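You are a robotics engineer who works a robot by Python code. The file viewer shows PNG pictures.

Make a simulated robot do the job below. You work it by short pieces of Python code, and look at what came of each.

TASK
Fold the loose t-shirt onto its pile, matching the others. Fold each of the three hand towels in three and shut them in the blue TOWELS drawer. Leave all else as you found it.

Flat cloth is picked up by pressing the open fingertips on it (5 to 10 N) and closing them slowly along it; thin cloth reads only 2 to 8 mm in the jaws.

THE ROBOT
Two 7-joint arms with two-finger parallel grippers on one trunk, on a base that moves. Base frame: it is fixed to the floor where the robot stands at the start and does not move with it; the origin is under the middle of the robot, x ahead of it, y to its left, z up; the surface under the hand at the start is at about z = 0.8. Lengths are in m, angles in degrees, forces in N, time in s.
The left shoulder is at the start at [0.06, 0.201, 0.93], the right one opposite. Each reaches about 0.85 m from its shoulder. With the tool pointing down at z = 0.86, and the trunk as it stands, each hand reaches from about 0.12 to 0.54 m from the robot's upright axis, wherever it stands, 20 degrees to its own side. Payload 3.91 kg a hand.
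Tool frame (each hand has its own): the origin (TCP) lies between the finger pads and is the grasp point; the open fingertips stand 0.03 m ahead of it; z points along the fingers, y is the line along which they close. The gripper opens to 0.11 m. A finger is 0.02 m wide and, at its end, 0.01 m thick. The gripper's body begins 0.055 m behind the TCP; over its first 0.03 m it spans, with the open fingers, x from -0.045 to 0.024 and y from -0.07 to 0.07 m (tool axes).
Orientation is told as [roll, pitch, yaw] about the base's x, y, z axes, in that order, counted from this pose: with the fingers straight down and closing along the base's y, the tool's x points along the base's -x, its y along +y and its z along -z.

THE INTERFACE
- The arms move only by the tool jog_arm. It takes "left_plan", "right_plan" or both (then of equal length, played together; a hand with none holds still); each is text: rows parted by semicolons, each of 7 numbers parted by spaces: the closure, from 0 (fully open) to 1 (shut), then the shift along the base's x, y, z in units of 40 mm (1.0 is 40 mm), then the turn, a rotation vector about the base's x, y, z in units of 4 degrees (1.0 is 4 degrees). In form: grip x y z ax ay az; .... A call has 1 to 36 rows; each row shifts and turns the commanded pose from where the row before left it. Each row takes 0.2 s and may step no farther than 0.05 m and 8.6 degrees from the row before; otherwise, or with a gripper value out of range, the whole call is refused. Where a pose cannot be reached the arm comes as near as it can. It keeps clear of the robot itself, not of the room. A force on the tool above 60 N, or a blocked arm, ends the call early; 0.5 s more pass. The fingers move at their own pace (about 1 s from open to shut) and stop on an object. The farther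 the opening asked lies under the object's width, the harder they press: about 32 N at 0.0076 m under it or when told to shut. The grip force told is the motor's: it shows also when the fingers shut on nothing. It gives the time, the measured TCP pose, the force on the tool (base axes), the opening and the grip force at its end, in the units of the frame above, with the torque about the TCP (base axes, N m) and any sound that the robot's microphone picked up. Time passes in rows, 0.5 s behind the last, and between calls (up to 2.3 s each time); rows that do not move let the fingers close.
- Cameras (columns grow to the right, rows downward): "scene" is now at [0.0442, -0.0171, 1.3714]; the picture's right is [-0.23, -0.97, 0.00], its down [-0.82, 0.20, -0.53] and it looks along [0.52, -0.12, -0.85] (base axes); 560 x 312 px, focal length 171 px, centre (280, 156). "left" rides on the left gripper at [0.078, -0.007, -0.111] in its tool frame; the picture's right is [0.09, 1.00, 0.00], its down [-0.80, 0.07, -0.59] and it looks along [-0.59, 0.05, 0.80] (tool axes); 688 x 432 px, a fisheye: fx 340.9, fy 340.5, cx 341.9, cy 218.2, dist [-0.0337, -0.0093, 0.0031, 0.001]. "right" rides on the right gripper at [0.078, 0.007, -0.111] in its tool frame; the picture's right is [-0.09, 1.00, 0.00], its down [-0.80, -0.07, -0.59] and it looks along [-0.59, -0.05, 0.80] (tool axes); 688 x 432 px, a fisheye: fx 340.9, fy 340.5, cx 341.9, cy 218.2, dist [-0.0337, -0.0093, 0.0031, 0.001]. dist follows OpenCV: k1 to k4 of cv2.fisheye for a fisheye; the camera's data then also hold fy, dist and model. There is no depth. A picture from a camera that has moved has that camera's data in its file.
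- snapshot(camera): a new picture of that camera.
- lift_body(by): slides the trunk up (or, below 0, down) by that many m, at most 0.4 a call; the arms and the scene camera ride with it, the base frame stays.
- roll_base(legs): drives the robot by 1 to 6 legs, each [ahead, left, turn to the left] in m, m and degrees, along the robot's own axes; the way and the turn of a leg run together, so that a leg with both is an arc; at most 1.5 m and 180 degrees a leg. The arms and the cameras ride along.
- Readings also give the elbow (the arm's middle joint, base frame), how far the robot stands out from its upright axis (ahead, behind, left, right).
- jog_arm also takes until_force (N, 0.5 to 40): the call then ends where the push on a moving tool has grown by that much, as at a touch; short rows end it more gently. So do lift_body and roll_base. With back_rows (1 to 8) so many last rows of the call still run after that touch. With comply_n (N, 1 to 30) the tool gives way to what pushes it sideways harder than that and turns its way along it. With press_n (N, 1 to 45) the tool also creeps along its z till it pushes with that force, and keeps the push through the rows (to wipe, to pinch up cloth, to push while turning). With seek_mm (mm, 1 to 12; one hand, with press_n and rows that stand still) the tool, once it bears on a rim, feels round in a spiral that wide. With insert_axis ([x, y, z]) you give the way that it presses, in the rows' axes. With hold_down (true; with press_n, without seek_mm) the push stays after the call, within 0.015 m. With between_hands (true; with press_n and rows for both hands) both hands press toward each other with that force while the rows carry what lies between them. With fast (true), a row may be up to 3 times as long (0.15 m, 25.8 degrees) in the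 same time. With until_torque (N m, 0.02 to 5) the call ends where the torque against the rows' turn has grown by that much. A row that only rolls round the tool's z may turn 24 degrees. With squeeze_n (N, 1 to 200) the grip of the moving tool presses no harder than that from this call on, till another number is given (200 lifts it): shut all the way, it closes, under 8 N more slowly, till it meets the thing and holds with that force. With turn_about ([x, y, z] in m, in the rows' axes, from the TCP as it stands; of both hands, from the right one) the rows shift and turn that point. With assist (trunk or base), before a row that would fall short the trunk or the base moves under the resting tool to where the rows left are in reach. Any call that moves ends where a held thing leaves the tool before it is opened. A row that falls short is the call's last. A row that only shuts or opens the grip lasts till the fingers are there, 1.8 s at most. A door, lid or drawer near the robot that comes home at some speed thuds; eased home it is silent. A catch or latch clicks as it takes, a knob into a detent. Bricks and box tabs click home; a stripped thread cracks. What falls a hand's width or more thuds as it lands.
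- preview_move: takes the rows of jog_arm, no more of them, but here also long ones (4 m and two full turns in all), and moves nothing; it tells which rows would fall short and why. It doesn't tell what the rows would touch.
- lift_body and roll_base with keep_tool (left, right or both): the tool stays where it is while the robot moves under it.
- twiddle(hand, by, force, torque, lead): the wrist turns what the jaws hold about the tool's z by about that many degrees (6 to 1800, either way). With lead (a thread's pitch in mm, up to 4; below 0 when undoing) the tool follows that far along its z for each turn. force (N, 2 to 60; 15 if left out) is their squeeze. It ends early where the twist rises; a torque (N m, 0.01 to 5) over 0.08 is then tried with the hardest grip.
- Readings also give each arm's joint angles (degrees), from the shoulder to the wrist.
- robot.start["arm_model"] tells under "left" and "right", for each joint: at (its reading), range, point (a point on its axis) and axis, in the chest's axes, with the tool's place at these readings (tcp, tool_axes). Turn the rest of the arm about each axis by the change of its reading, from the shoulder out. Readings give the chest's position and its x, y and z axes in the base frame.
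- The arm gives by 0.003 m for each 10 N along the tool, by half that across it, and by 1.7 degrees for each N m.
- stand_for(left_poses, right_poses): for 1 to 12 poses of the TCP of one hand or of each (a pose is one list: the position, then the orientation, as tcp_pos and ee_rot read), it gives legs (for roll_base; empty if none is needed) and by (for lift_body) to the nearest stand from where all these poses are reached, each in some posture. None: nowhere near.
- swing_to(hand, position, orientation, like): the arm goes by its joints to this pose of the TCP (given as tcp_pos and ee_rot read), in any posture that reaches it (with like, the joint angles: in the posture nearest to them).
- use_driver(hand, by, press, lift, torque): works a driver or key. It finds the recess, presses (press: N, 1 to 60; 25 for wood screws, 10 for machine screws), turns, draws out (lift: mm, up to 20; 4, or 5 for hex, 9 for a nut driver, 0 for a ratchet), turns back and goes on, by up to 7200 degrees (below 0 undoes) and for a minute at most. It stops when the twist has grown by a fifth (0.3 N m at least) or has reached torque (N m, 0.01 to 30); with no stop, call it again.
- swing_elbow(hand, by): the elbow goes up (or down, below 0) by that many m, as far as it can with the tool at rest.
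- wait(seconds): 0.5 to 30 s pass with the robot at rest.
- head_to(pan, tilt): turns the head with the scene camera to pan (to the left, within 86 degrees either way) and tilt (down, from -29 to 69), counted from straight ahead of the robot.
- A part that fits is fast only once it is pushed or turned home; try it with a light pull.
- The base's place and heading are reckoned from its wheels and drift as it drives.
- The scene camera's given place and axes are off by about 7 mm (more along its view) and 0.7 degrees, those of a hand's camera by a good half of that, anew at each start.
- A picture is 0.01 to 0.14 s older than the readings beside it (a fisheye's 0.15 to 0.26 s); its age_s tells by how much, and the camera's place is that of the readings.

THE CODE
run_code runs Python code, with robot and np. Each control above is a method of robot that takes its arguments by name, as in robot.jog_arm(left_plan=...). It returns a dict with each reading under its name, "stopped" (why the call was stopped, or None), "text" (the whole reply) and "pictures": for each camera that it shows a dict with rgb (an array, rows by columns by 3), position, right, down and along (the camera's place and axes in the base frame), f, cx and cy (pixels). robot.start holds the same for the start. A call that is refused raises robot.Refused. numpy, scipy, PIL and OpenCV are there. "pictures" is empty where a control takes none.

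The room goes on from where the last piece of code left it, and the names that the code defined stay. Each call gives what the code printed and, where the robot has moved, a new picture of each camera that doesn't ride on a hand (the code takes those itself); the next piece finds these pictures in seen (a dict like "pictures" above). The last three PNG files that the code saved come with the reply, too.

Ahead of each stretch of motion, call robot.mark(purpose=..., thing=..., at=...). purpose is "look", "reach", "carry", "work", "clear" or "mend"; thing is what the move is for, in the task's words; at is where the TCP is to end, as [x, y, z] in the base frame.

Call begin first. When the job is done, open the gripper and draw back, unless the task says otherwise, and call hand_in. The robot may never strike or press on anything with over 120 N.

Request:
begin()

```text
The code runs in /workdir/runs/start0.
clock: 0.0
left_tcp_pos: [0.4843, 0.1719, 0.9369]
left_ee_rot: [0.0, 0.1, 0.1]
left_wrist_force: [0.0, 0.0, 0.0]
left_torque: [0.0, 0.0, 0.0]
left_width: 0.11
left_grip_force: 0.1
left_joint angles: [-14.1, 25.3, -1.0, 86.4, -19.9, 74.0, 19.8]
left_elbow: [0.2, 0.273, 1.229]
right_tcp_pos: [0.474, -0.23, 0.8793]
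right_ee_rot: [0.1, 0.1, 0.2]
right_wrist_force: [0.0, 0.0, 0.0]
right_torque: [0.0, 0.0, 0.0]
right_width: 0.11
right_grip_force: 0.1
right_joint angles: [-12.2, 24.9, -11.4, 94.5, -17.2, 62.7, 9.8]
right_elbow: [0.199, -0.278, 1.228]
trunk travel left (down, up): [-0.374, 0.216]
robot x, y, heading: [0.0009, 0.0001, 0.0]
stands out: [0.53, 0.29, 0.34, 0.34]
chest position: [0.0018, -0.0001, 0.9296]
chest axes: [[1.0, 0.0, -0.002], [0.0, 1.0, 0.0001], [0.002, -0.0001, 1.0]]
head pan, tilt: [-13.3, 57.7]
at 0 s; pictures: scene
```

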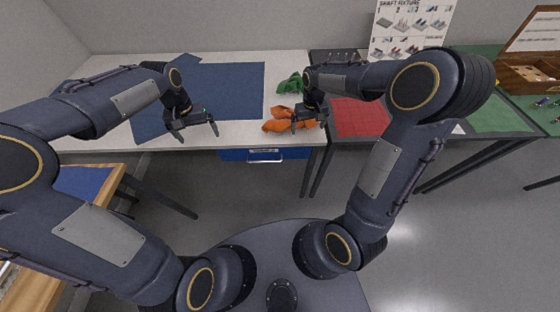

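```python
from PIL import Image
import cv2, os
print(robot.start.keys())
def save(p,name,s=1):
    im=Image.fromarray(p['rgb'])
    if s!=1: im=im.resize((int(im.width*s),int(im.height*s)),Image.LANCZOS)
    im.save(name)
P={}
for c in ['scene','left','right']:
    r=robot.snapshot(camera=c)
    P[c]=r['pictures'][c]
    print({k:v for k,v in P[c].items() if k!='rgb'})
save(P['scene'],'scene.png',3); save(P['left'],'left.png',2); save(P['right'],'right.png',2)
print(robot.start['arm_model'])
```

```text
dict_keys(['stopped', 'text', 'clock', 'left_tcp_pos', 'left_ee_rot', 'left_wrist_force', 'left_torque', 'left_width', 'left_grip_force', 'left_joint angles', 'left_elbow', 'right_tcp_pos', 'right_ee_rot', 'right_wrist_force', 'right_torque', 'right_width', 'right_grip_force', 'right_joint angles', 'right_elbow', 'trunk travel left (down, up)', 'robot x, y, heading', 'stands out', 'chest position', 'chest axes', 'head pan, tilt', 'pictures', 'arm_model'])
{'position': array([ 0.0442, -0.0171,  1.3714]), 'right': array([-2.306e-01, -9.731e-01,  3.000e-04]), 'down': array([-0.8238,  0.195 , -0.5323]), 'along': array([ 0.5179, -0.123 , -0.8465]), 'f': 170.9, 'cx': 280.0, 'cy': 156.0, 'age_s': 0.028}
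{'position': array([0.4066, 0.1647, 1.0487]), 'right': array([-8.84e-02,  9.96e-01,  5.00e-04]), 'down': array([0.8023, 0.0709, 0.5927]), 'along': array([ 0.5904,  0.0528, -0.8055]), 'f': 340.9, 'cx': 341.9, 'cy': 218.2, 'fy': 340.5, 'dist': array([-0.0337, -0.0093,  0.0031,  0.001 ]), 'model': 'fisheye', 'age_s': 0.206}
{'position': array([ 0.3961, -0.2233,  0.9913]), 'right': array([0.0853, 0.9963, 0.0011]), 'down': array([ 0.8025, -0.0694,  0.5927]), 'along': array([ 0.5906, -0.0497, -0.8055]), 'f': 340.9, 'cx': 341.9, 'cy': 218.2, 'fy': 340.5, 'dist': array([-0.0337, -0.0093,  0.0031,  0.001 ]), 'model': 'fisheye', 'age_s': 0.251}
{'left': {'at': [-14.13, 25.3, -0.98, 86.41, -19.91, 74.02, 19.78], 'range': [[-129.0, 129.0], [-84.0, 118.0], [-147.0, 147.0], [2.0, 152.0], [-164.0, 164.0], [-115.0, 115.0], [-172.0, 172.0]], 'point': [[0.0585, 0.1463, -0.1509], [0.0582, 0.2015, 0.0003], [0.1, 0.223, 0.0901], [0.1977, 0.2732, 0.2997], [0.2881, 0.2408, 0.2724], [0.4802, 0.172, 0.2144], [0.4804, 0.172, 0.1444]], 'axis': [[-0.0018, 0.343, 0.9393], [0.2448, 0.9109, -0.3321], [-0.4128, -0.2121, -0.8858], [0.2298, 0.9168, -0.3266], [-0.9055, 0.3244, 0.2736], [0.3376, 0.9413, 0.0011], [-0.0021, -0.0004, 1.0]], 'slides': [False, False, False, False, False, False, False], 'tcp': [0.4806, 0.1721, 0.0094], 'tool_axes': [[-1.0, -0.0009, -0.0021], [-0.0009, 1.0, 0.0004], [0.0021, 0.0004, -1.0]]}, 'right': {'at': [-12.18, 24.87, -11.36, 94.53, -17.16, 62.74, 9.76], 'range': [[-129.0, 129.0], [-84.0, 118.0], [-147.0, 147.0], [2.0, 152.0], [-164.0, 164.0], [-115.0, 115.0], [-172.0, 172.0]], 'point': [[0.0585, -0.1461, -0.1508], [0.0582, -0.2013, 0.0004], [0.0997, -0.2244, 0.09], [0.1965, -0.2783, 0.299], [0.284, -0.2629, 0.2535], [0.47, -0.2301, 0.1568], [0.4702, -0.23, 0.0868]], 'axis':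 [[0.0018, 0.3428, -0.9394], [-0.2116, 0.9183, 0.3347], [0.4093, -0.2277, 0.8835], [-0.0327, 0.9641, 0.2636], [0.8766, 0.1543, -0.4558], [-0.1729, 0.9849, 0.0009], [0.0023, 0.0014, -1.0]], 'slides': [False, False, False, False, False, False, False], 'tcp': [0.4705, -0.2298, -0.0482], 'tool_axes': [[-1.0, -0.0033, -0.0023], [-0.0033, 1.0, 0.0013], [0.0023, 0.0014, -1.0]]}}
at 0 s; pictures: scene.png, left.png, right.png
```

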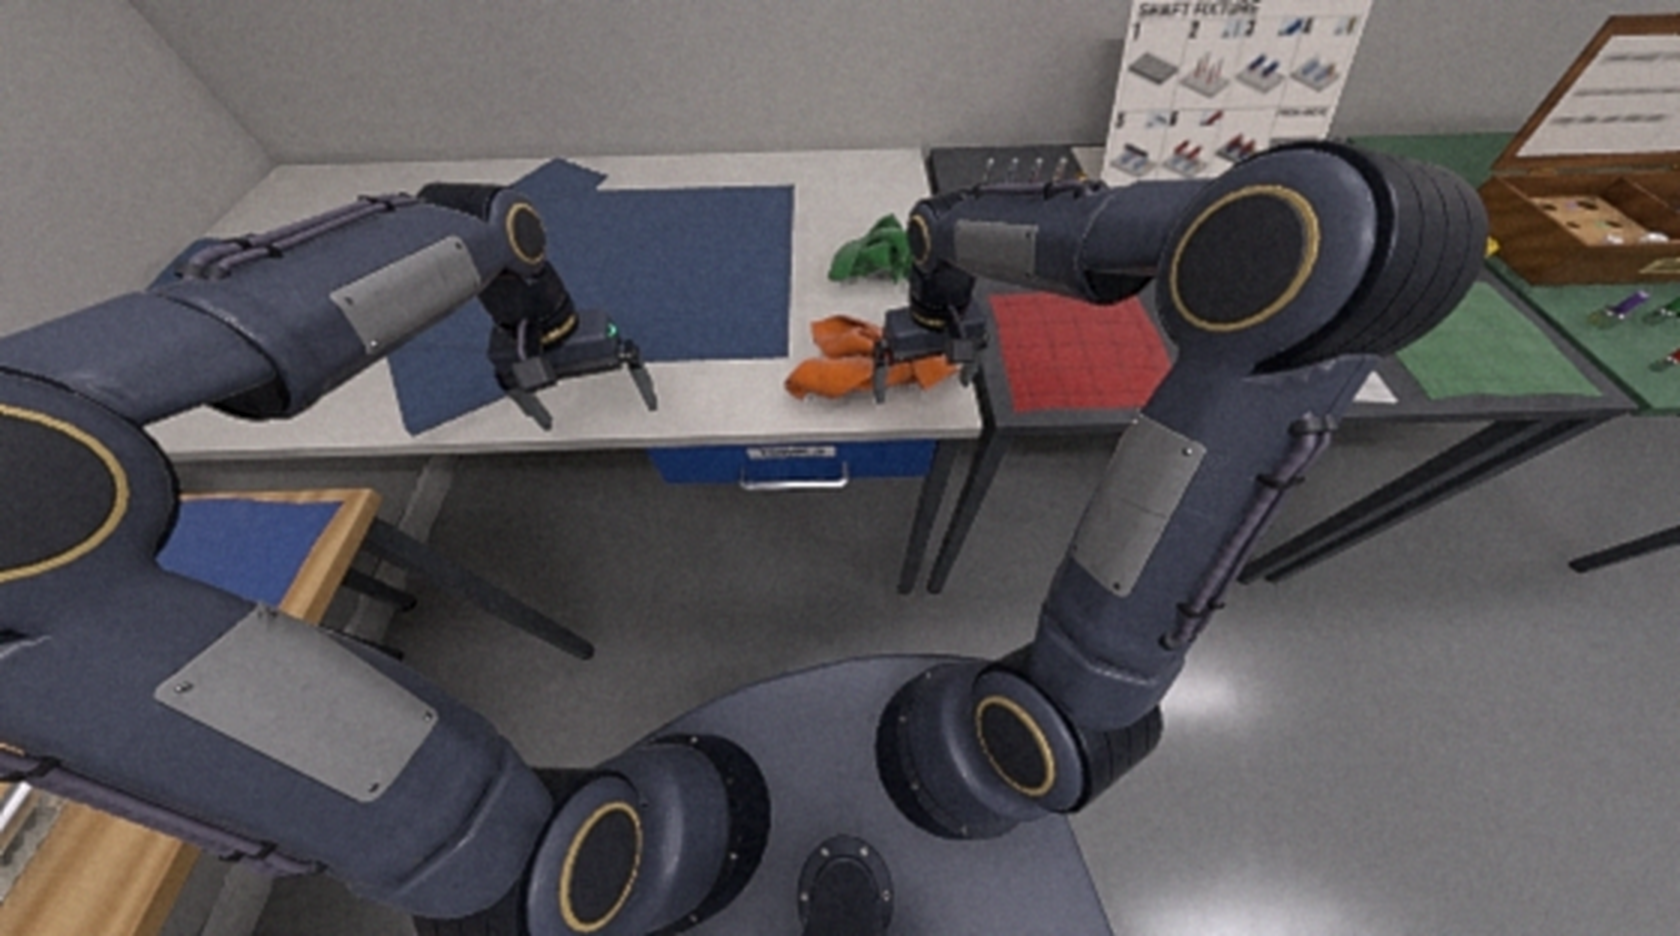

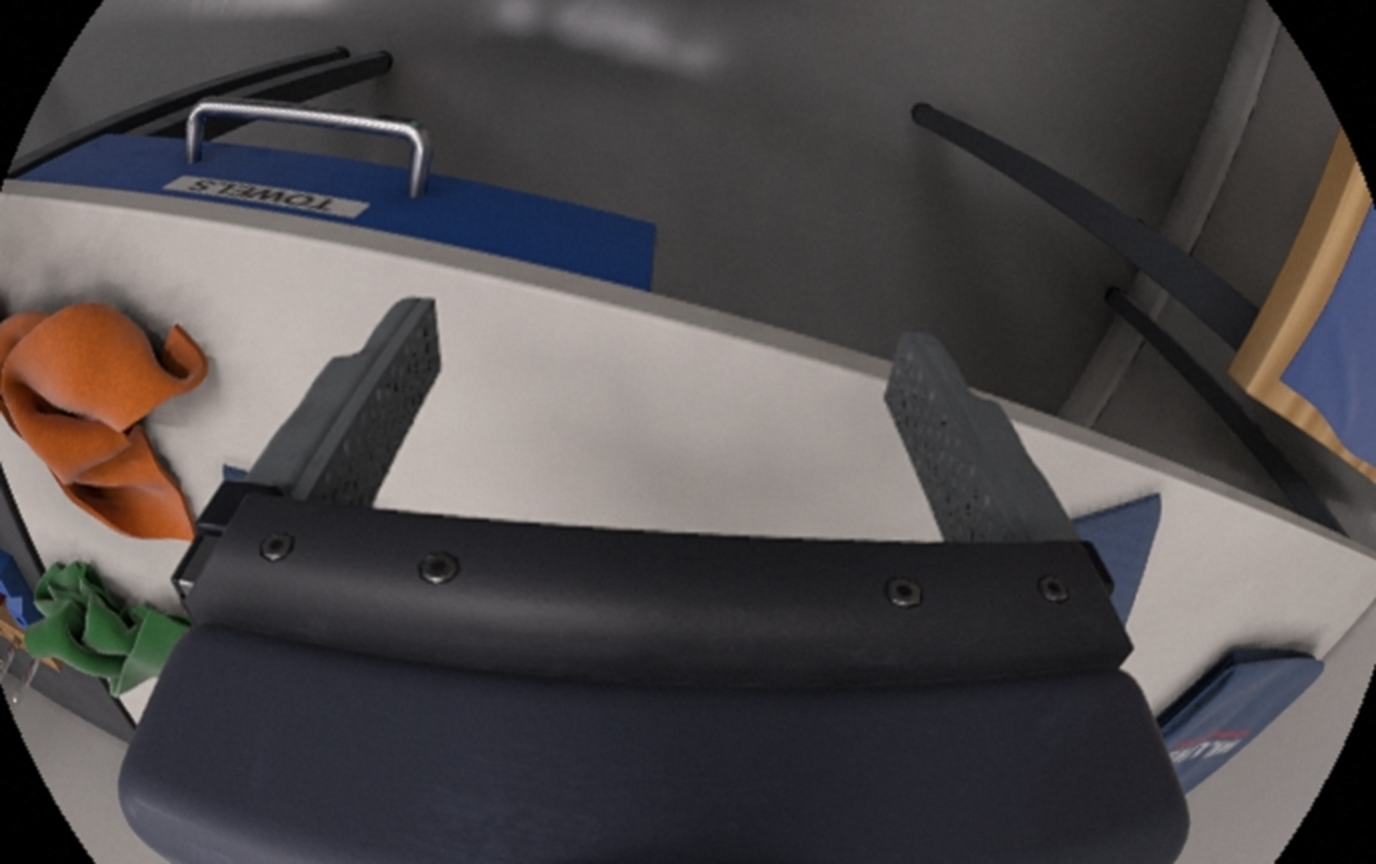

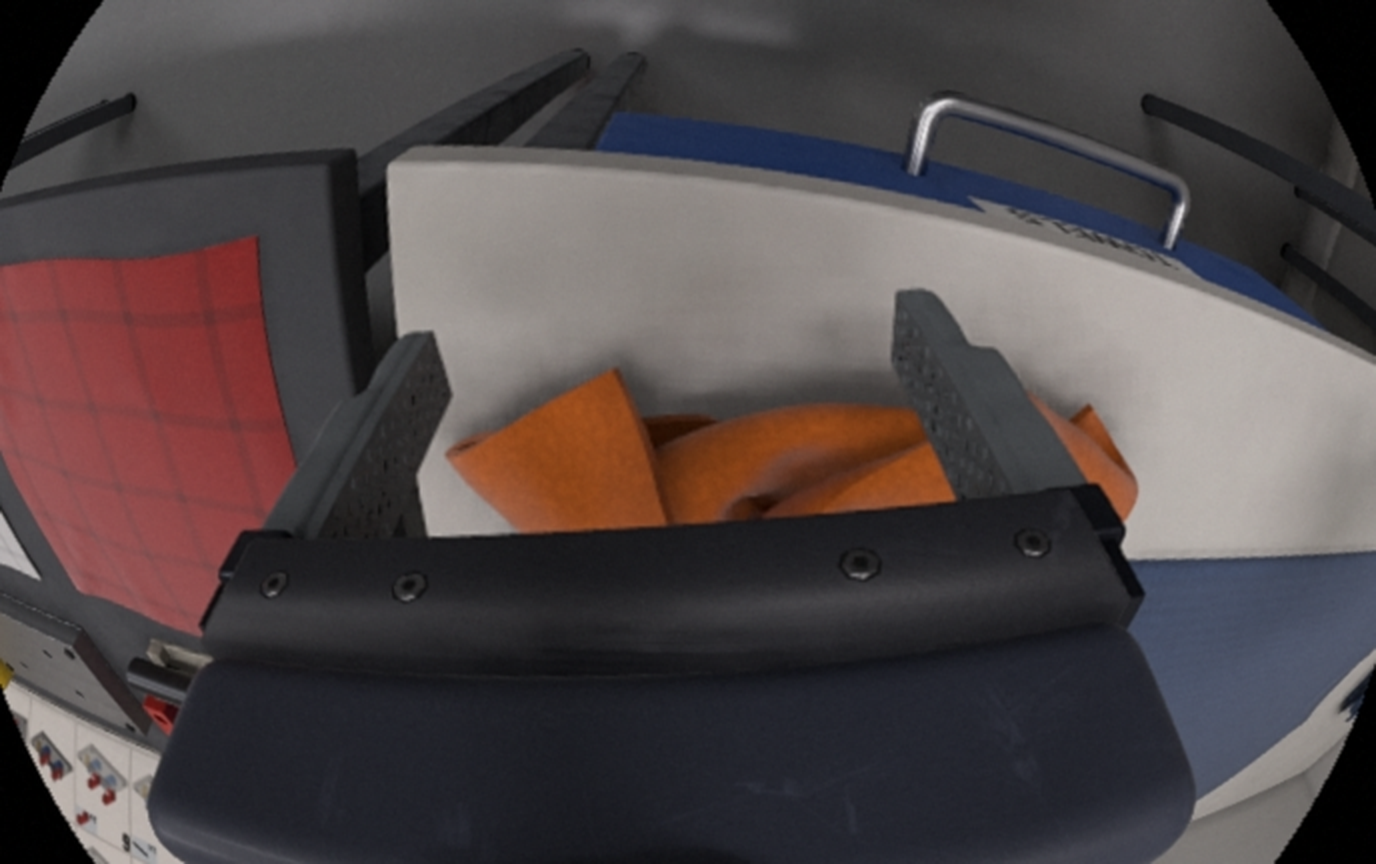

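```python
def rays(p,uv):
    uv=np.atleast_2d(np.array(uv,float))
    if p.get('model')=='fisheye':
        K=np.array([[p['f'],0,p['cx']],[0,p['fy'],p['cy']],[0,0,1]])
        x=(uv[:,0]-p['cx'])/p['f']; y=(uv[:,1]-p['cy'])/p['fy']
        td=np.hypot(x,y); k=p['dist']; th=td.copy()
        for _ in range(20):
            f=th*(1+k[0]*th**2+k[1]*th**4+k[2]*th**6+k[3]*th**8)-td
            df=1+3*k[0]*th**2+5*k[1]*th**4+7*k[2]*th**6+9*k[3]*th**8
            th=th-f/df
        s=np.sin(th)/np.maximum(td,1e-9)
        d=np.stack([x*s,y*s,np.cos(th)],1)
    else:
        d=np.stack([(uv[:,0]-p['cx'])/p['f'],(uv[:,1]-p['cy'])/p['f'],np.ones(len(uv))],1)
    R=np.stack([p['right'],p['down'],p['along']],0)
    d=d@R
    return d/np.linalg.norm(d,axis=1,keepdims=True)
def onz(p,uv,z=0.8):
    d=rays(p,uv); o=np.array(p['position'])
    t=(z-o[2])/d[:,2]
    return o+d*t[:,None]
def proj(p,X):
    X=np.atleast_2d(np.array(X,float))-np.array(p['position'])
    R=np.stack([p['right'],p['down'],p['along']],0)
    c=X@R.T
    if p.get('model')=='fisheye':
        r=np.hypot(c[:,0],c[:,1]); th=np.arctan2(r,c[:,2]); k=p['dist']
        td=th*(1+k[0]*th**2+k[1]*th**4+k[2]*th**6+k[3]*th**8)
        s=td/np.maximum(r,1e-9)
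        uv=np.stack([p['cx']+p['f']*c[:,0]*s,p['cy']+p['fy']*c[:,1]*s],1)
        uv[th>1.5]=-1000
        return uv
    uv=np.stack([p['cx']+p['f']*c[:,0]/c[:,2],p['cy']+p['f']*c[:,1]/c[:,2]],1)
    uv[c[:,2]<0.01]=-1000
    return uv
def tri(pus):
    A=np.zeros((3,3));b=np.zeros(3)
    for p,uv in pus:
        d=rays(p,uv)[0];o=np.array(p['position']);M=np.eye(3)-np.outer(d,d);A+=M;b+=M@o
    X=np.linalg.solve(A,b)
    res=[np.linalg.norm(np.cross(X-np.array(p['position']),rays(p,uv)[0])) for p,uv in pus]
    return X,res
def topdown(p,xr,yr,z=0.8,ppm=1000,name=None,grid=0.1):
    W=int((yr[1]-yr[0])*ppm);H=int((xr[1]-xr[0])*ppm)
    ys=yr[1]-(np.arange(W)+.5)/ppm; xs=xr[1]-(np.arange(H)+.5)/ppm
    Y,X=np.meshgrid(ys,xs)
    uv=proj(p,np.stack([X.ravel(),Y.ravel(),np.full(X.size,z)],1)).astype(np.float32)
    im=cv2.remap(p['rgb'],uv[:,0].reshape(H,W),uv[:,1].reshape(H,W),cv2.INTER_CUBIC)
    if grid:
        ov=im.copy()
        for x in np.arange(np.ceil(xr[0]/grid)*grid,xr[1],grid):
            r=int((xr[1]-x)*ppm); cv2.line(ov,(0,r),(W,r),(255,255,0),1); cv2.putText(im,'%.2f'%x,(2,r-2),0,0.45,(255,0,0),1);cv2.putText(ov,'%.2f'%x,(2,r-2),0,0.45,(255,0,0),1)
        for y in np.arange(np.ceil(yr[0]/grid)*grid,yr[1],grid):
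            c=int((yr[1]-y)*ppm); cv2.line(ov,(c,0),(c,H),(255,255,0),1); cv2.putText(im,'%.2f'%y,(c+2,12),0,0.45,(255,0,0),1);cv2.putText(ov,'%.2f'%y,(c+2,12),0,0.45,(255,0,0),1)
        im=cv2.addWeighted(im,0.7,ov,0.3,0)
    if name: Image.fromarray(im).save(name)
    return im
topdown(P['scene'],(0.1,1.5),(-0.7,1.2),ppm=800,name='td.png')
print(onz(P['scene'],np.array([[275,166],[922,149],[980,430],[170,455],[793,186],[788,356],[413,433],[557,158],[606,177]])/3-0.33))
```

```text
[[ 1.39611765  0.88038401  0.8       ]
 [ 1.15050921 -0.45986058  0.8       ]
 [ 0.41147345 -0.30187839  0.8       ]
 [ 0.62233168  0.76905988  0.8       ]
 [ 1.07199031 -0.16136396  0.8       ]
 [ 0.61094794 -0.06834583  0.8       ]
 [ 0.58654461  0.45987544  0.8       ]
 [ 1.29363772  0.30769249  0.8       ]
 [ 1.19308598  0.20574017  0.8       ]]
at 0 s; pictures: td.png
```

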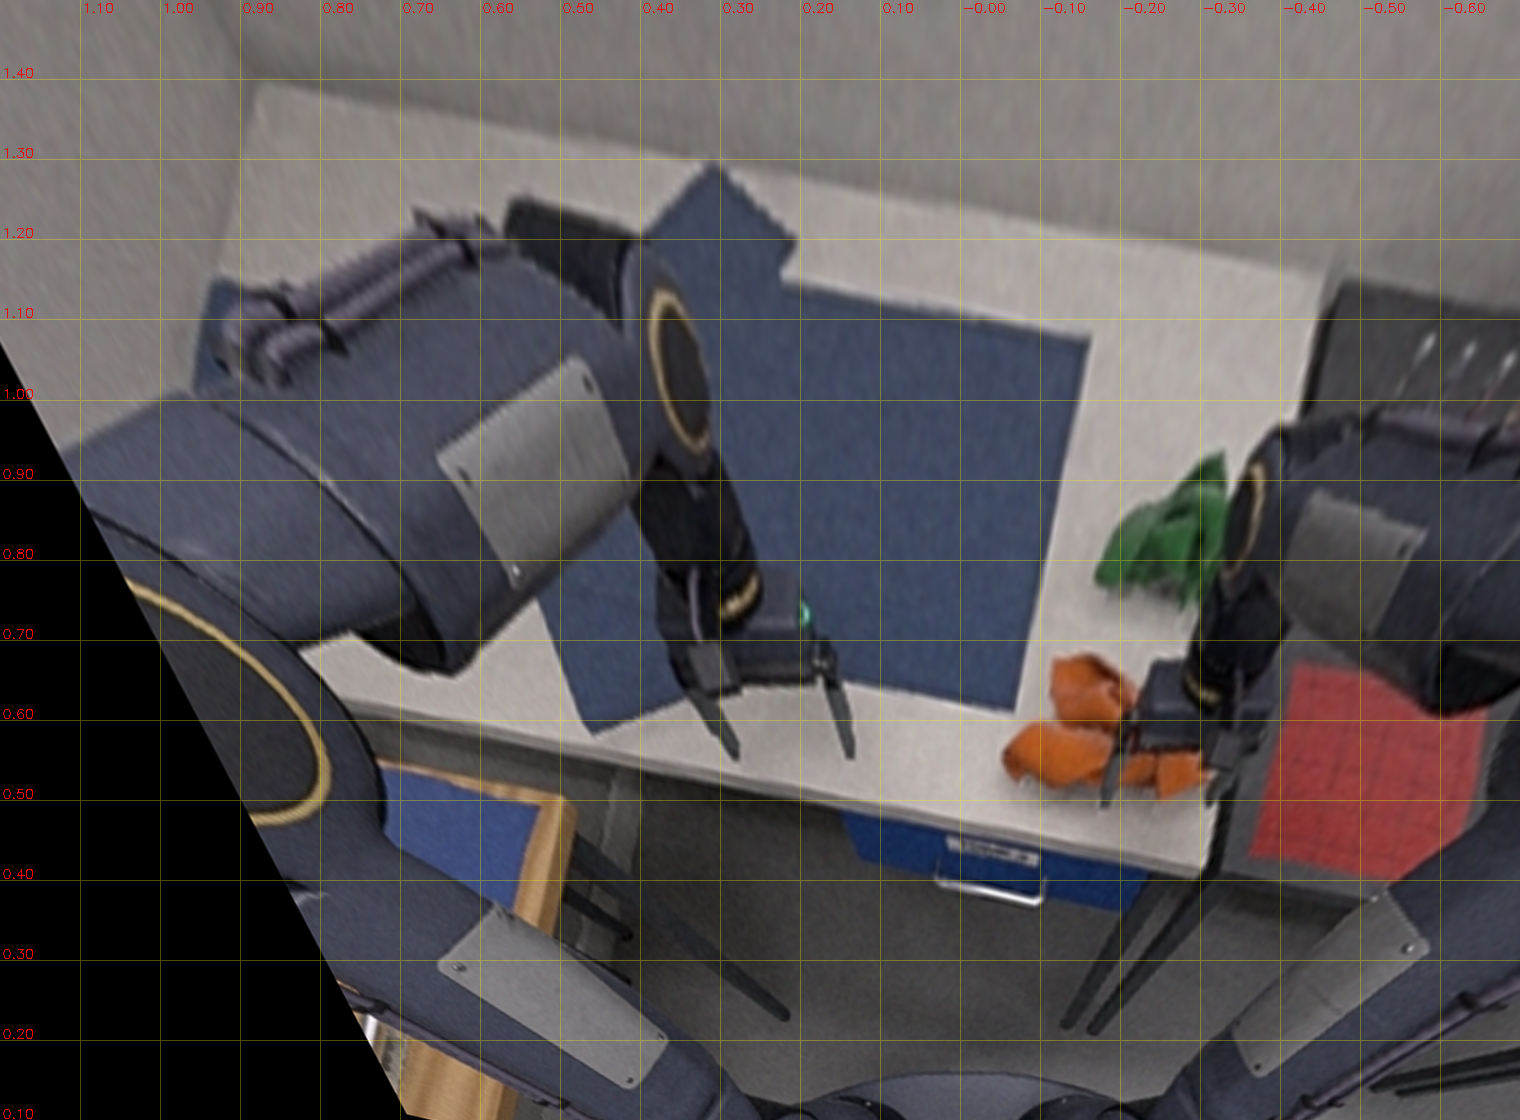

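```python
robot.mark(purpose="look",thing="pile of t-shirts",at=[0.4843,0.1719,0.9369])
r=robot.head_to(pan=35,tilt=42)
print(r['text'])
p=robot.snapshot(camera='scene')['pictures']['scene']; P['s2']=p
save(p,'scene.png',3)
```

```text
clock: 1.6
left_tcp_pos: [0.4843, 0.172, 0.9372]
left_ee_rot: [0.0, 0.2, 0.1]
left_wrist_force: [0.2, -0.1, 0.1]
left_torque: [0.01, 0.03, 0.0]
left_width: 0.11
left_grip_force: 0.0
left_joint angles: [-14.1, 25.3, -1.0, 86.3, -19.9, 74.1, 19.7]
left_elbow: [0.2, 0.273, 1.229]
right_tcp_pos: [0.4739, -0.2299, 0.8796]
right_ee_rot: [0.1, 0.2, 0.2]
right_wrist_force: [0.1, -0.1, 0.1]
right_torque: [0.01, 0.02, 0.01]
right_width: 0.11
right_grip_force: 0.0
right_joint angles: [-12.2, 24.9, -11.3, 94.5, -17.1, 62.9, 9.8]
right_elbow: [0.199, -0.278, 1.228]
trunk travel left (down, up): [-0.374, 0.216]
robot x, y, heading: [0.0009, 0.0001, 0.0]
stands out: [0.53, 0.29, 0.34, 0.34]
chest position: [0.0018, -0.0001, 0.9296]
chest axes: [[1.0, 0.0, -0.002], [0.0, 1.0, 0.0001], [0.002, -0.0001, 1.0]]
head pan, tilt: [35.0, 42.0]
at 2 s; pictures: scene, scene.png
```

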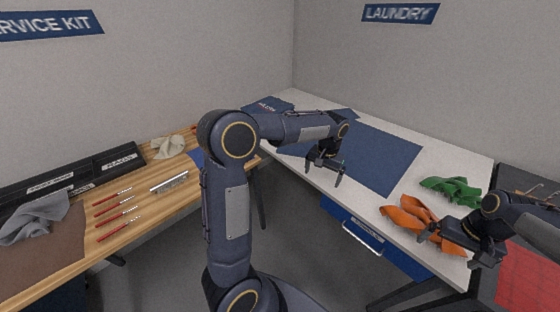

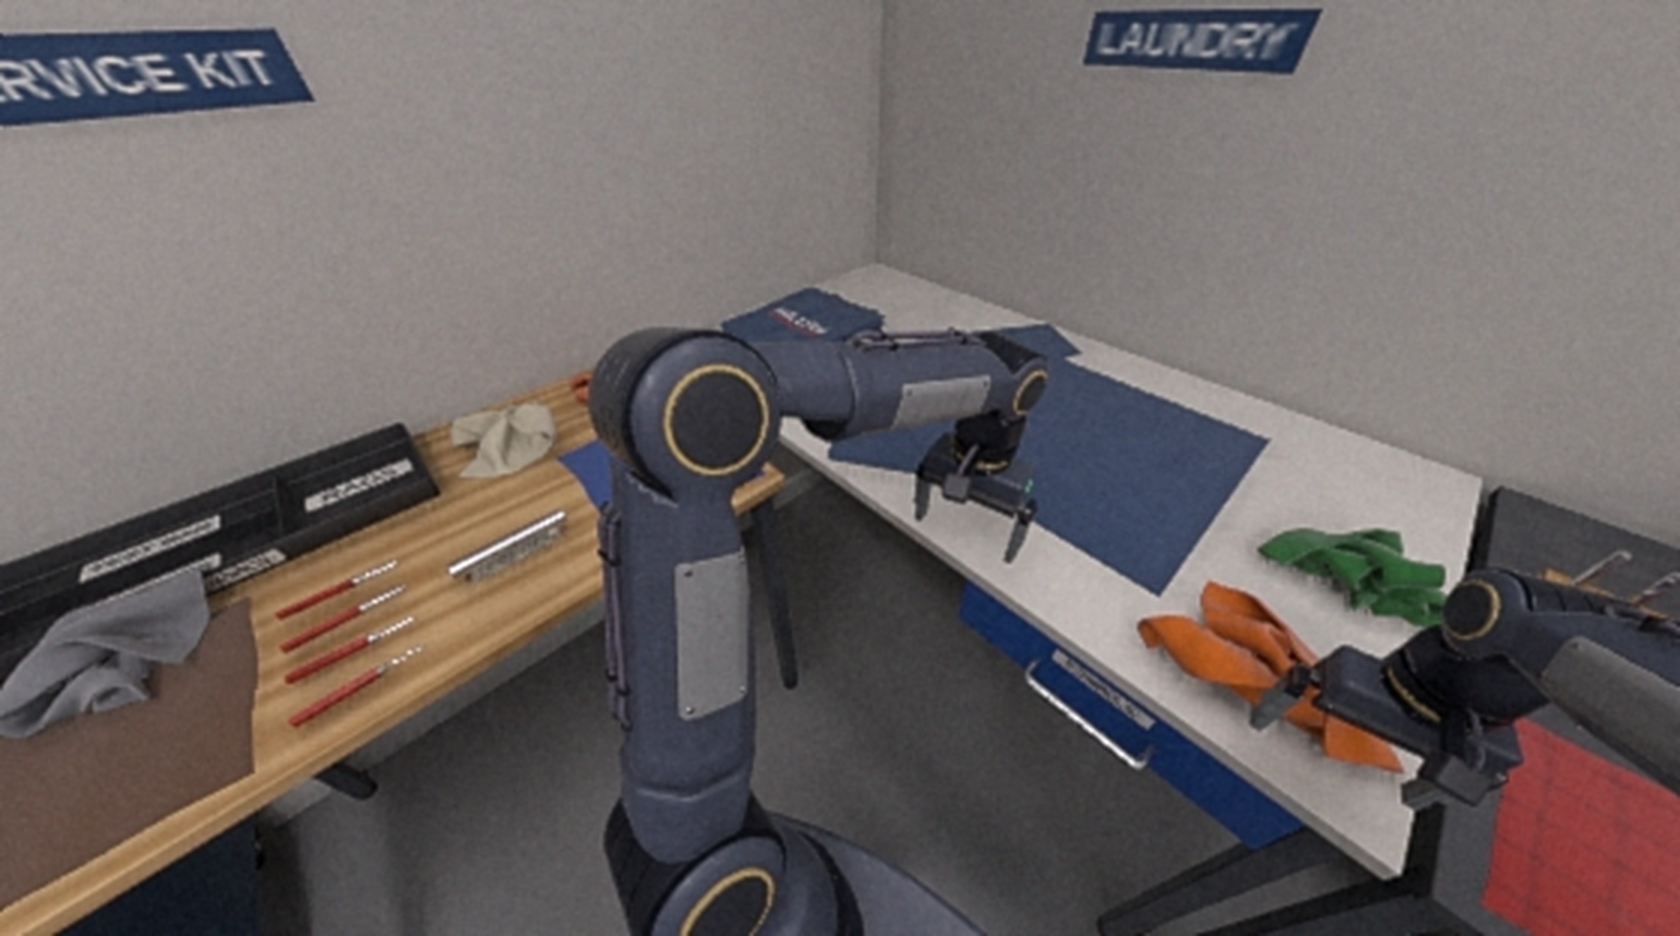

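```python
def crop(p,box,s,name):
    im=Image.fromarray(p['rgb']).crop(box); im=im.resize((int(im.width*s),int(im.height*s)),Image.BICUBIC); im.save(name)
crop(P['s2'],(360,150,520,290),8,'c1.png')
topdown(P['s2'],(-0.4,1.5),(-0.5,1.3),ppm=700,name='td.png')
robot.mark(purpose="look",thing="third hand towel",at=[0.4843,0.1719,0.9369])
r=robot.head_to(pan=-60,tilt=42)
p=robot.snapshot(camera='scene')['pictures']['scene']; P['s3']=p
save(p,'scene.png',3)
```

```text
at 4 s; pictures: scene, c1.png, td.png, scene.png
```

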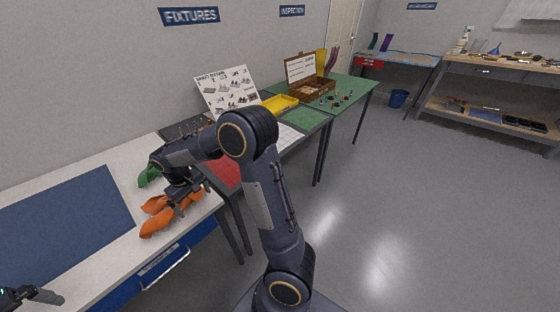

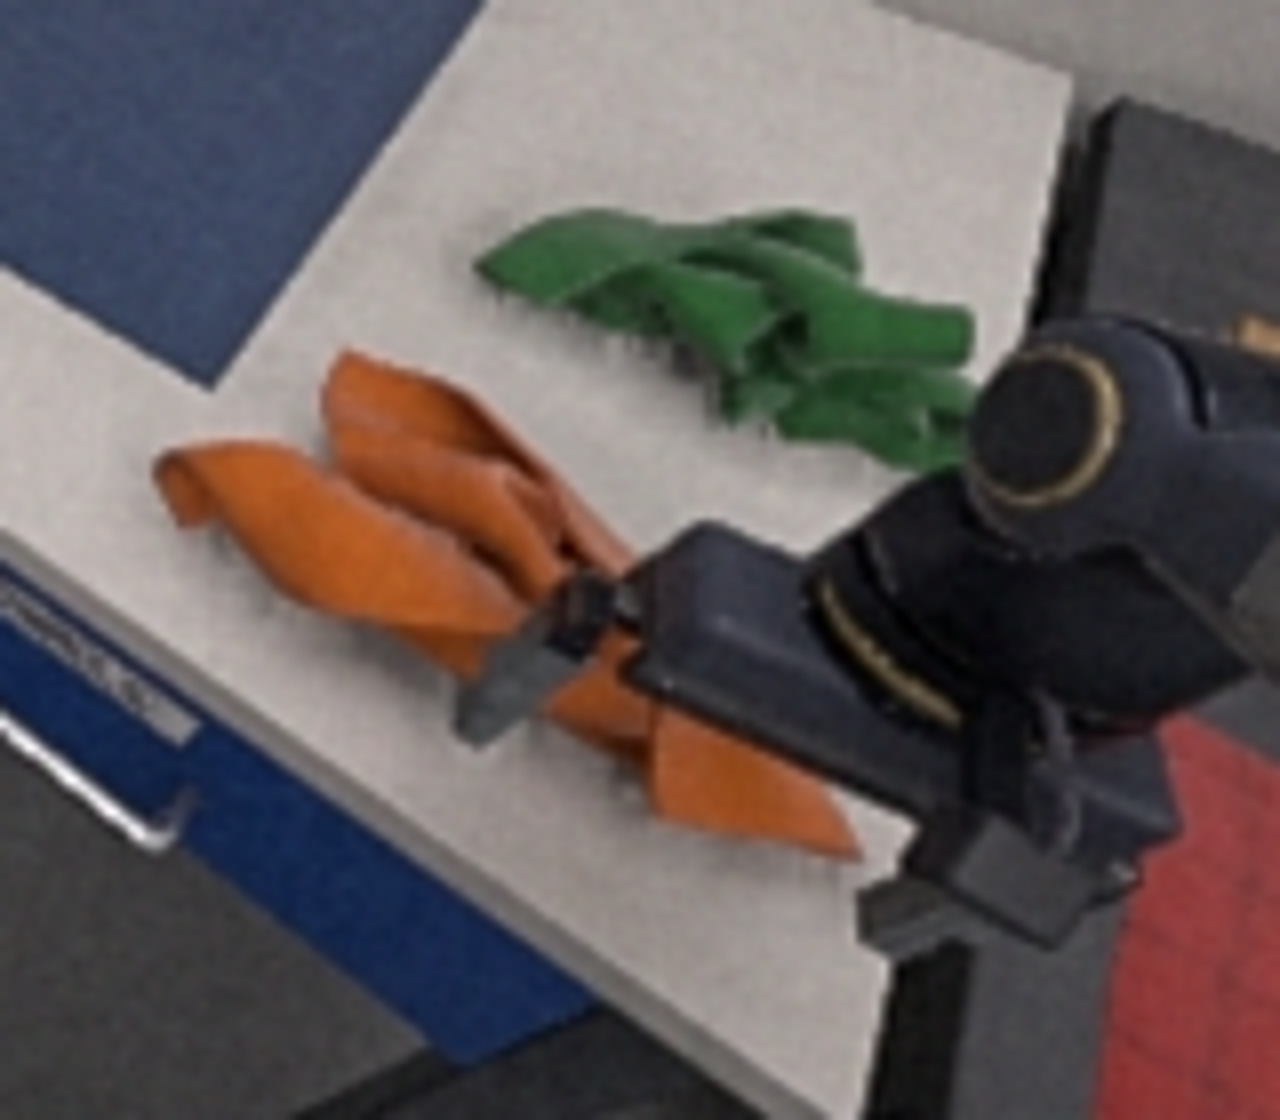

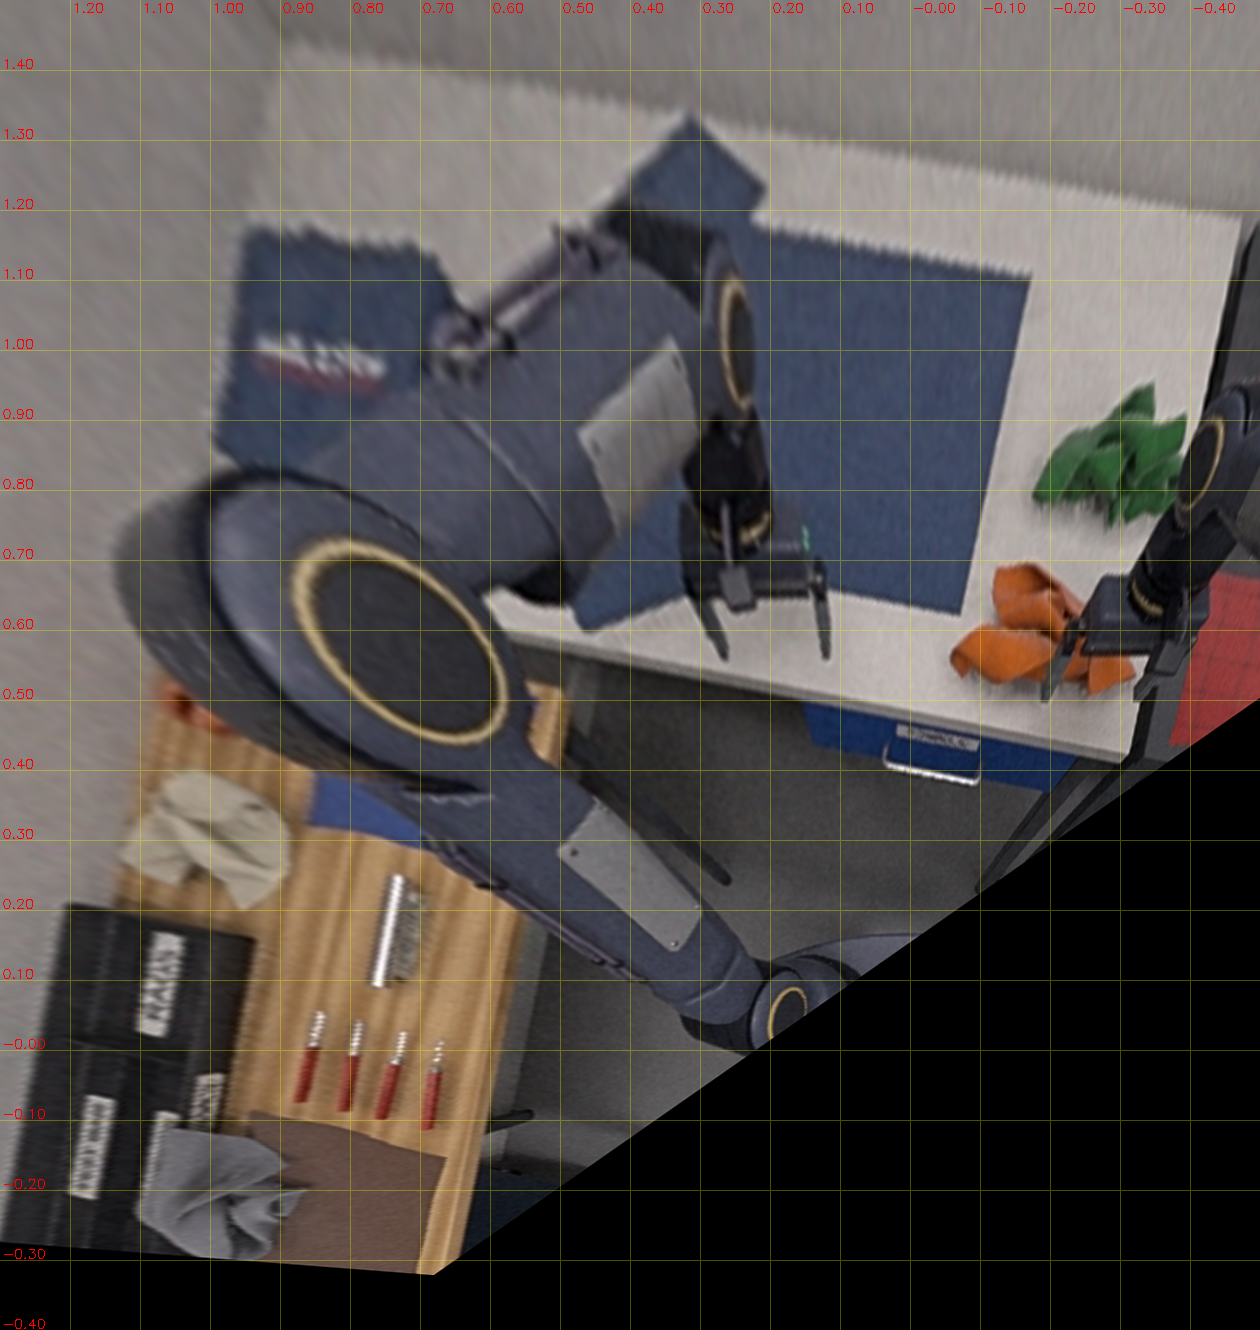

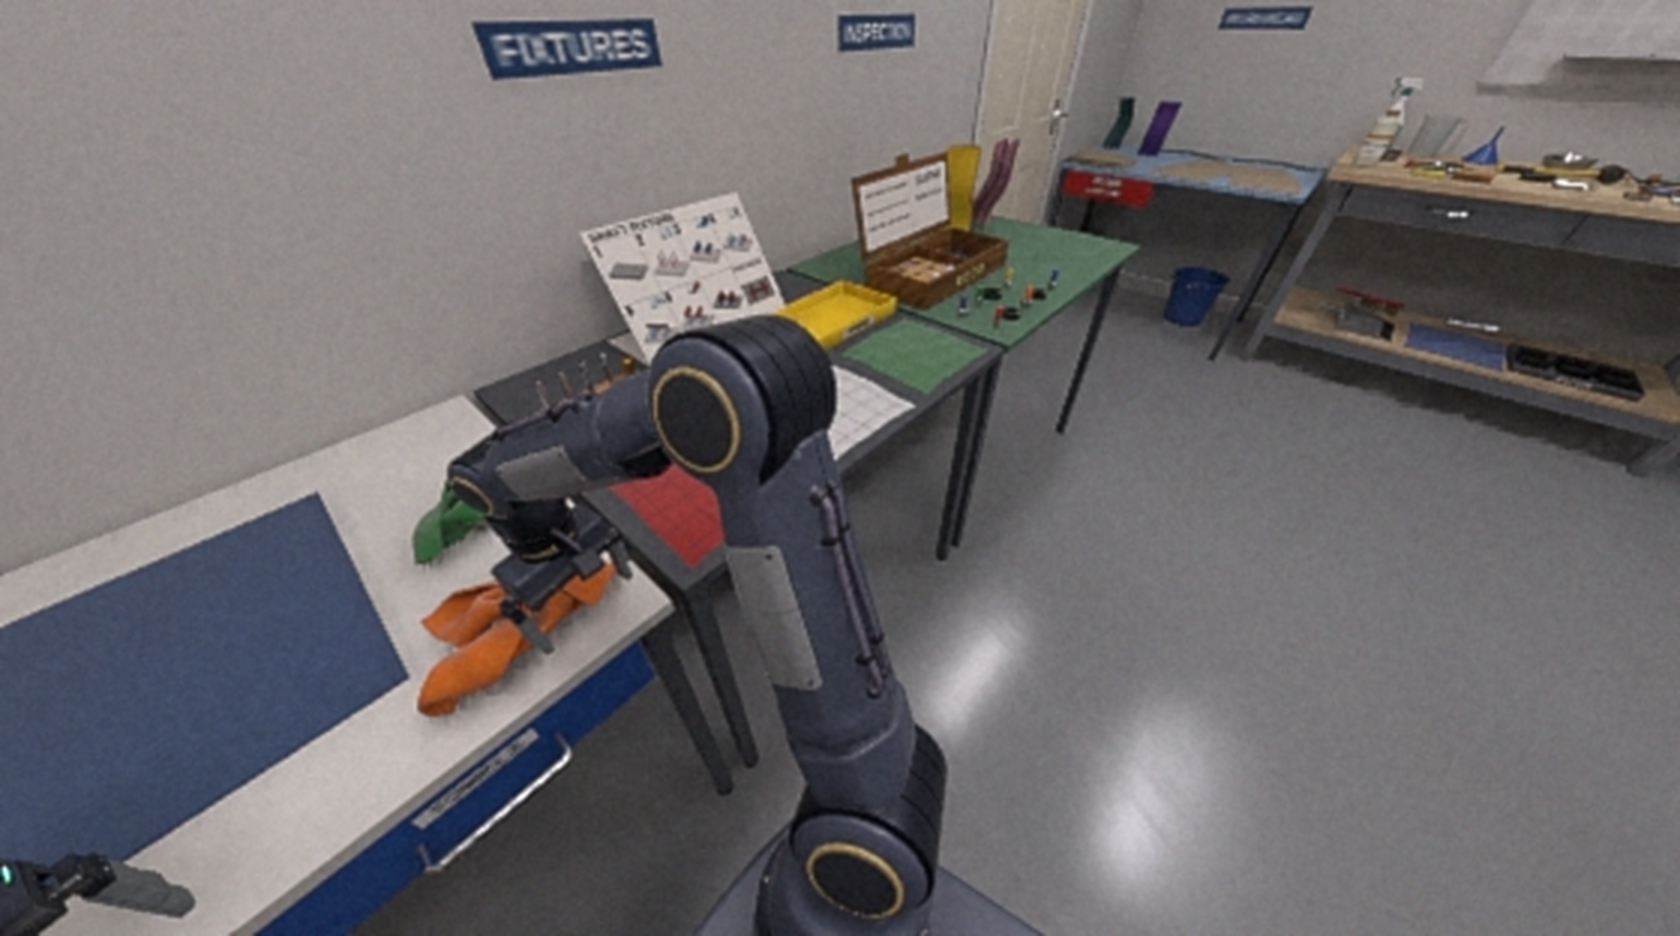

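```python
from scipy.spatial.transform import Rotation as Rot
TH=np.radians(-11.1)
def T2B(u,v,z=None):
    x=u*np.cos(TH)-v*np.sin(TH); y=u*np.sin(TH)+v*np.cos(TH)
    return np.array([x,y] if z is None else [x,y,z])
def B2T(X):
    X=np.array(X,float); Y=X.copy()
    Y[...,0]=X[...,0]*np.cos(TH)+X[...,1]*np.sin(TH); Y[...,1]=-X[...,0]*np.sin(TH)+X[...,1]*np.cos(TH)
    return Y
def sf(l=None,r=None):
    kw={}
    if l: kw['left_poses']=[list(map(float,T2B(*p[:3])))+[p[3],p[4],p[5]+np.degrees(TH)] for p in l]
    if r: kw['right_poses']=[list(map(float,T2B(*p[:3])))+[p[3],p[4],p[5]+np.degrees(TH)] for p in r]
    try:
        o=robot.stand_for(**kw); print(o['text'])
    except Exception as e: print('ERR',e)
for q in [[(0.82,1.02,0.87,0,0,0)],[(0.98,1.02,0.87,0,0,0)],[(0.98,1.02,0.87,0,-45,45)],[(1.08,0.5,0.83,0,0,0)],[(1.0,0.5,0.83,0,0,0)],[(1.15,0.3,0.83,0,0,0)],[(1.2,0.5,0.83,0,0,0)],[(1.2,0.5,0.83,0,-40,0)]]:
    print(q); sf(l=q)
```

```text
[(0.82, 1.02, 0.87, 0, 0, 0)]
legs: [[0.6, 0.225, 0.0], [0.0, 0.0, -15.0]]
by: 0.2
[(0.98, 1.02, 0.87, 0, 0, 0)]
legs: [[0.6, 0.225, 0.0], [0.0, 0.0, -15.0]]
by: 0.2
[(0.98, 1.02, 0.87, 0, -45, 45)]
legs: [[0.6, 0.225, 0.0]]
by: 0.2
[(1.08, 0.5, 0.83, 0, 0, 0)]
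legs: [[0.6, 0.225, 0.0]]
by: 0.2
[(1.0, 0.5, 0.83, 0, 0, 0)]
legs: [[0.525, 0.075, 0.0]]
by: 0.2
[(1.15, 0.3, 0.83, 0, 0, 0)]
legs: [[0.525, 0.075, 0.0], [0.0, 0.0, -30.0]]
by: 0.2
[(1.2, 0.5, 0.83, 0, 0, 0)]
legs: [[0.6, 0.225, 0.0], [0.0, 0.0, -30.0]]
by: 0.2
[(1.2, 0.5, 0.83, 0, -40, 0)]
legs: [[0.6, 0.225, 0.0]]
by: 0.2
at 4 s; pictures: scene
```

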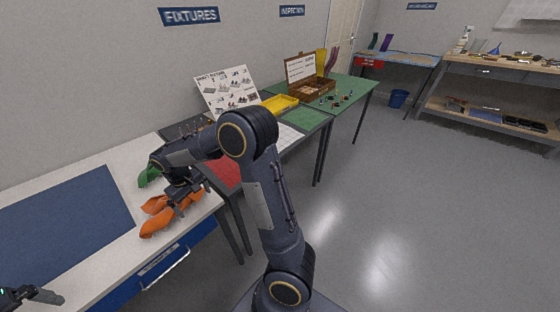

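```python
AM=robot.start['arm_model']
R0=np.diag([-1.,1.,-1.])
def rpy2R(rpy): return Rot.from_euler('xyz',rpy,degrees=True).as_matrix()@R0
def R2rpy(R): return Rot.from_matrix(R@R0.T).as_euler('xyz',degrees=True)
def fk(h,q):
    m=AM[h]; R=np.eye(3); t=np.zeros(3); pts=[];axs=[]
    for i in range(7):
        a=np.array(m['axis'][i]);a=a/np.linalg.norm(a);p=np.array(m['point'][i])
        pts.append(R@p+t);axs.append(R@a)
        Ri=Rot.from_rotvec(a*np.radians(q[i]-m['at'][i])).as_matrix()
        t=R@(p-Ri@p)+t; R=R@Ri
    return R@np.array(m['tcp'])+t, R@np.array(m['tool_axes']).T, np.array(pts),np.array(axs)
def ik(h,X,Rt,q0=None,iters=150):
    m=AM[h];rg=np.array(m['range']);q=np.array(m['at'] if q0 is None else q0,float)
    for it in range(iters):
        p,R,pts,axs=fk(h,q)
        e=np.r_[X-p,0.3*Rot.from_matrix(Rt@R.T).as_rotvec()]
        if np.linalg.norm(e)<3e-4: break
        J=np.r_[np.cross(axs,p-pts).T,0.3*axs.T]
        dq=J.T@np.linalg.solve(J@J.T+0.002*np.eye(6)*min(1,np.linalg.norm(e)*10+0.05),e)
        dq=np.degrees(dq); dq*=min(1,15/np.abs(dq).max())
        q=np.clip(q+dq,rg[:,0]+2,rg[:,1]-2)
    return q,np.linalg.norm(e)
p,R,pts,axs=fk('left',AM['left']['at']); print(p,R2rpy(R))
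print(np.linalg.norm(pts[3]-pts[1]),np.linalg.norm(pts[5]-pts[3]))
for e in [2,10,20,30,45]:
    q=list(AM['left']['at']);q[3]=e;p,R,pts,axs=fk('left',q);print(e,np.linalg.norm(pts[5]-pts[1]))
# pile, by two views
crop(P['s2'],(225,80,325,130),12,'c1.png')
crop(P['left'],(540,230,688,432),5,'c2.png')
```

```text
[0.4806 0.1721 0.0094] [ 0.02286416 -0.12033121  0.05154212]
0.33799630175491563 0.3119675944709643
2 0.6498656736790931
10 0.6474976184521565
20 0.6401115335794421
30 0.6278621361610099
45 0.6005843728366799
at 4 s; pictures: c1.png, c2.png
```

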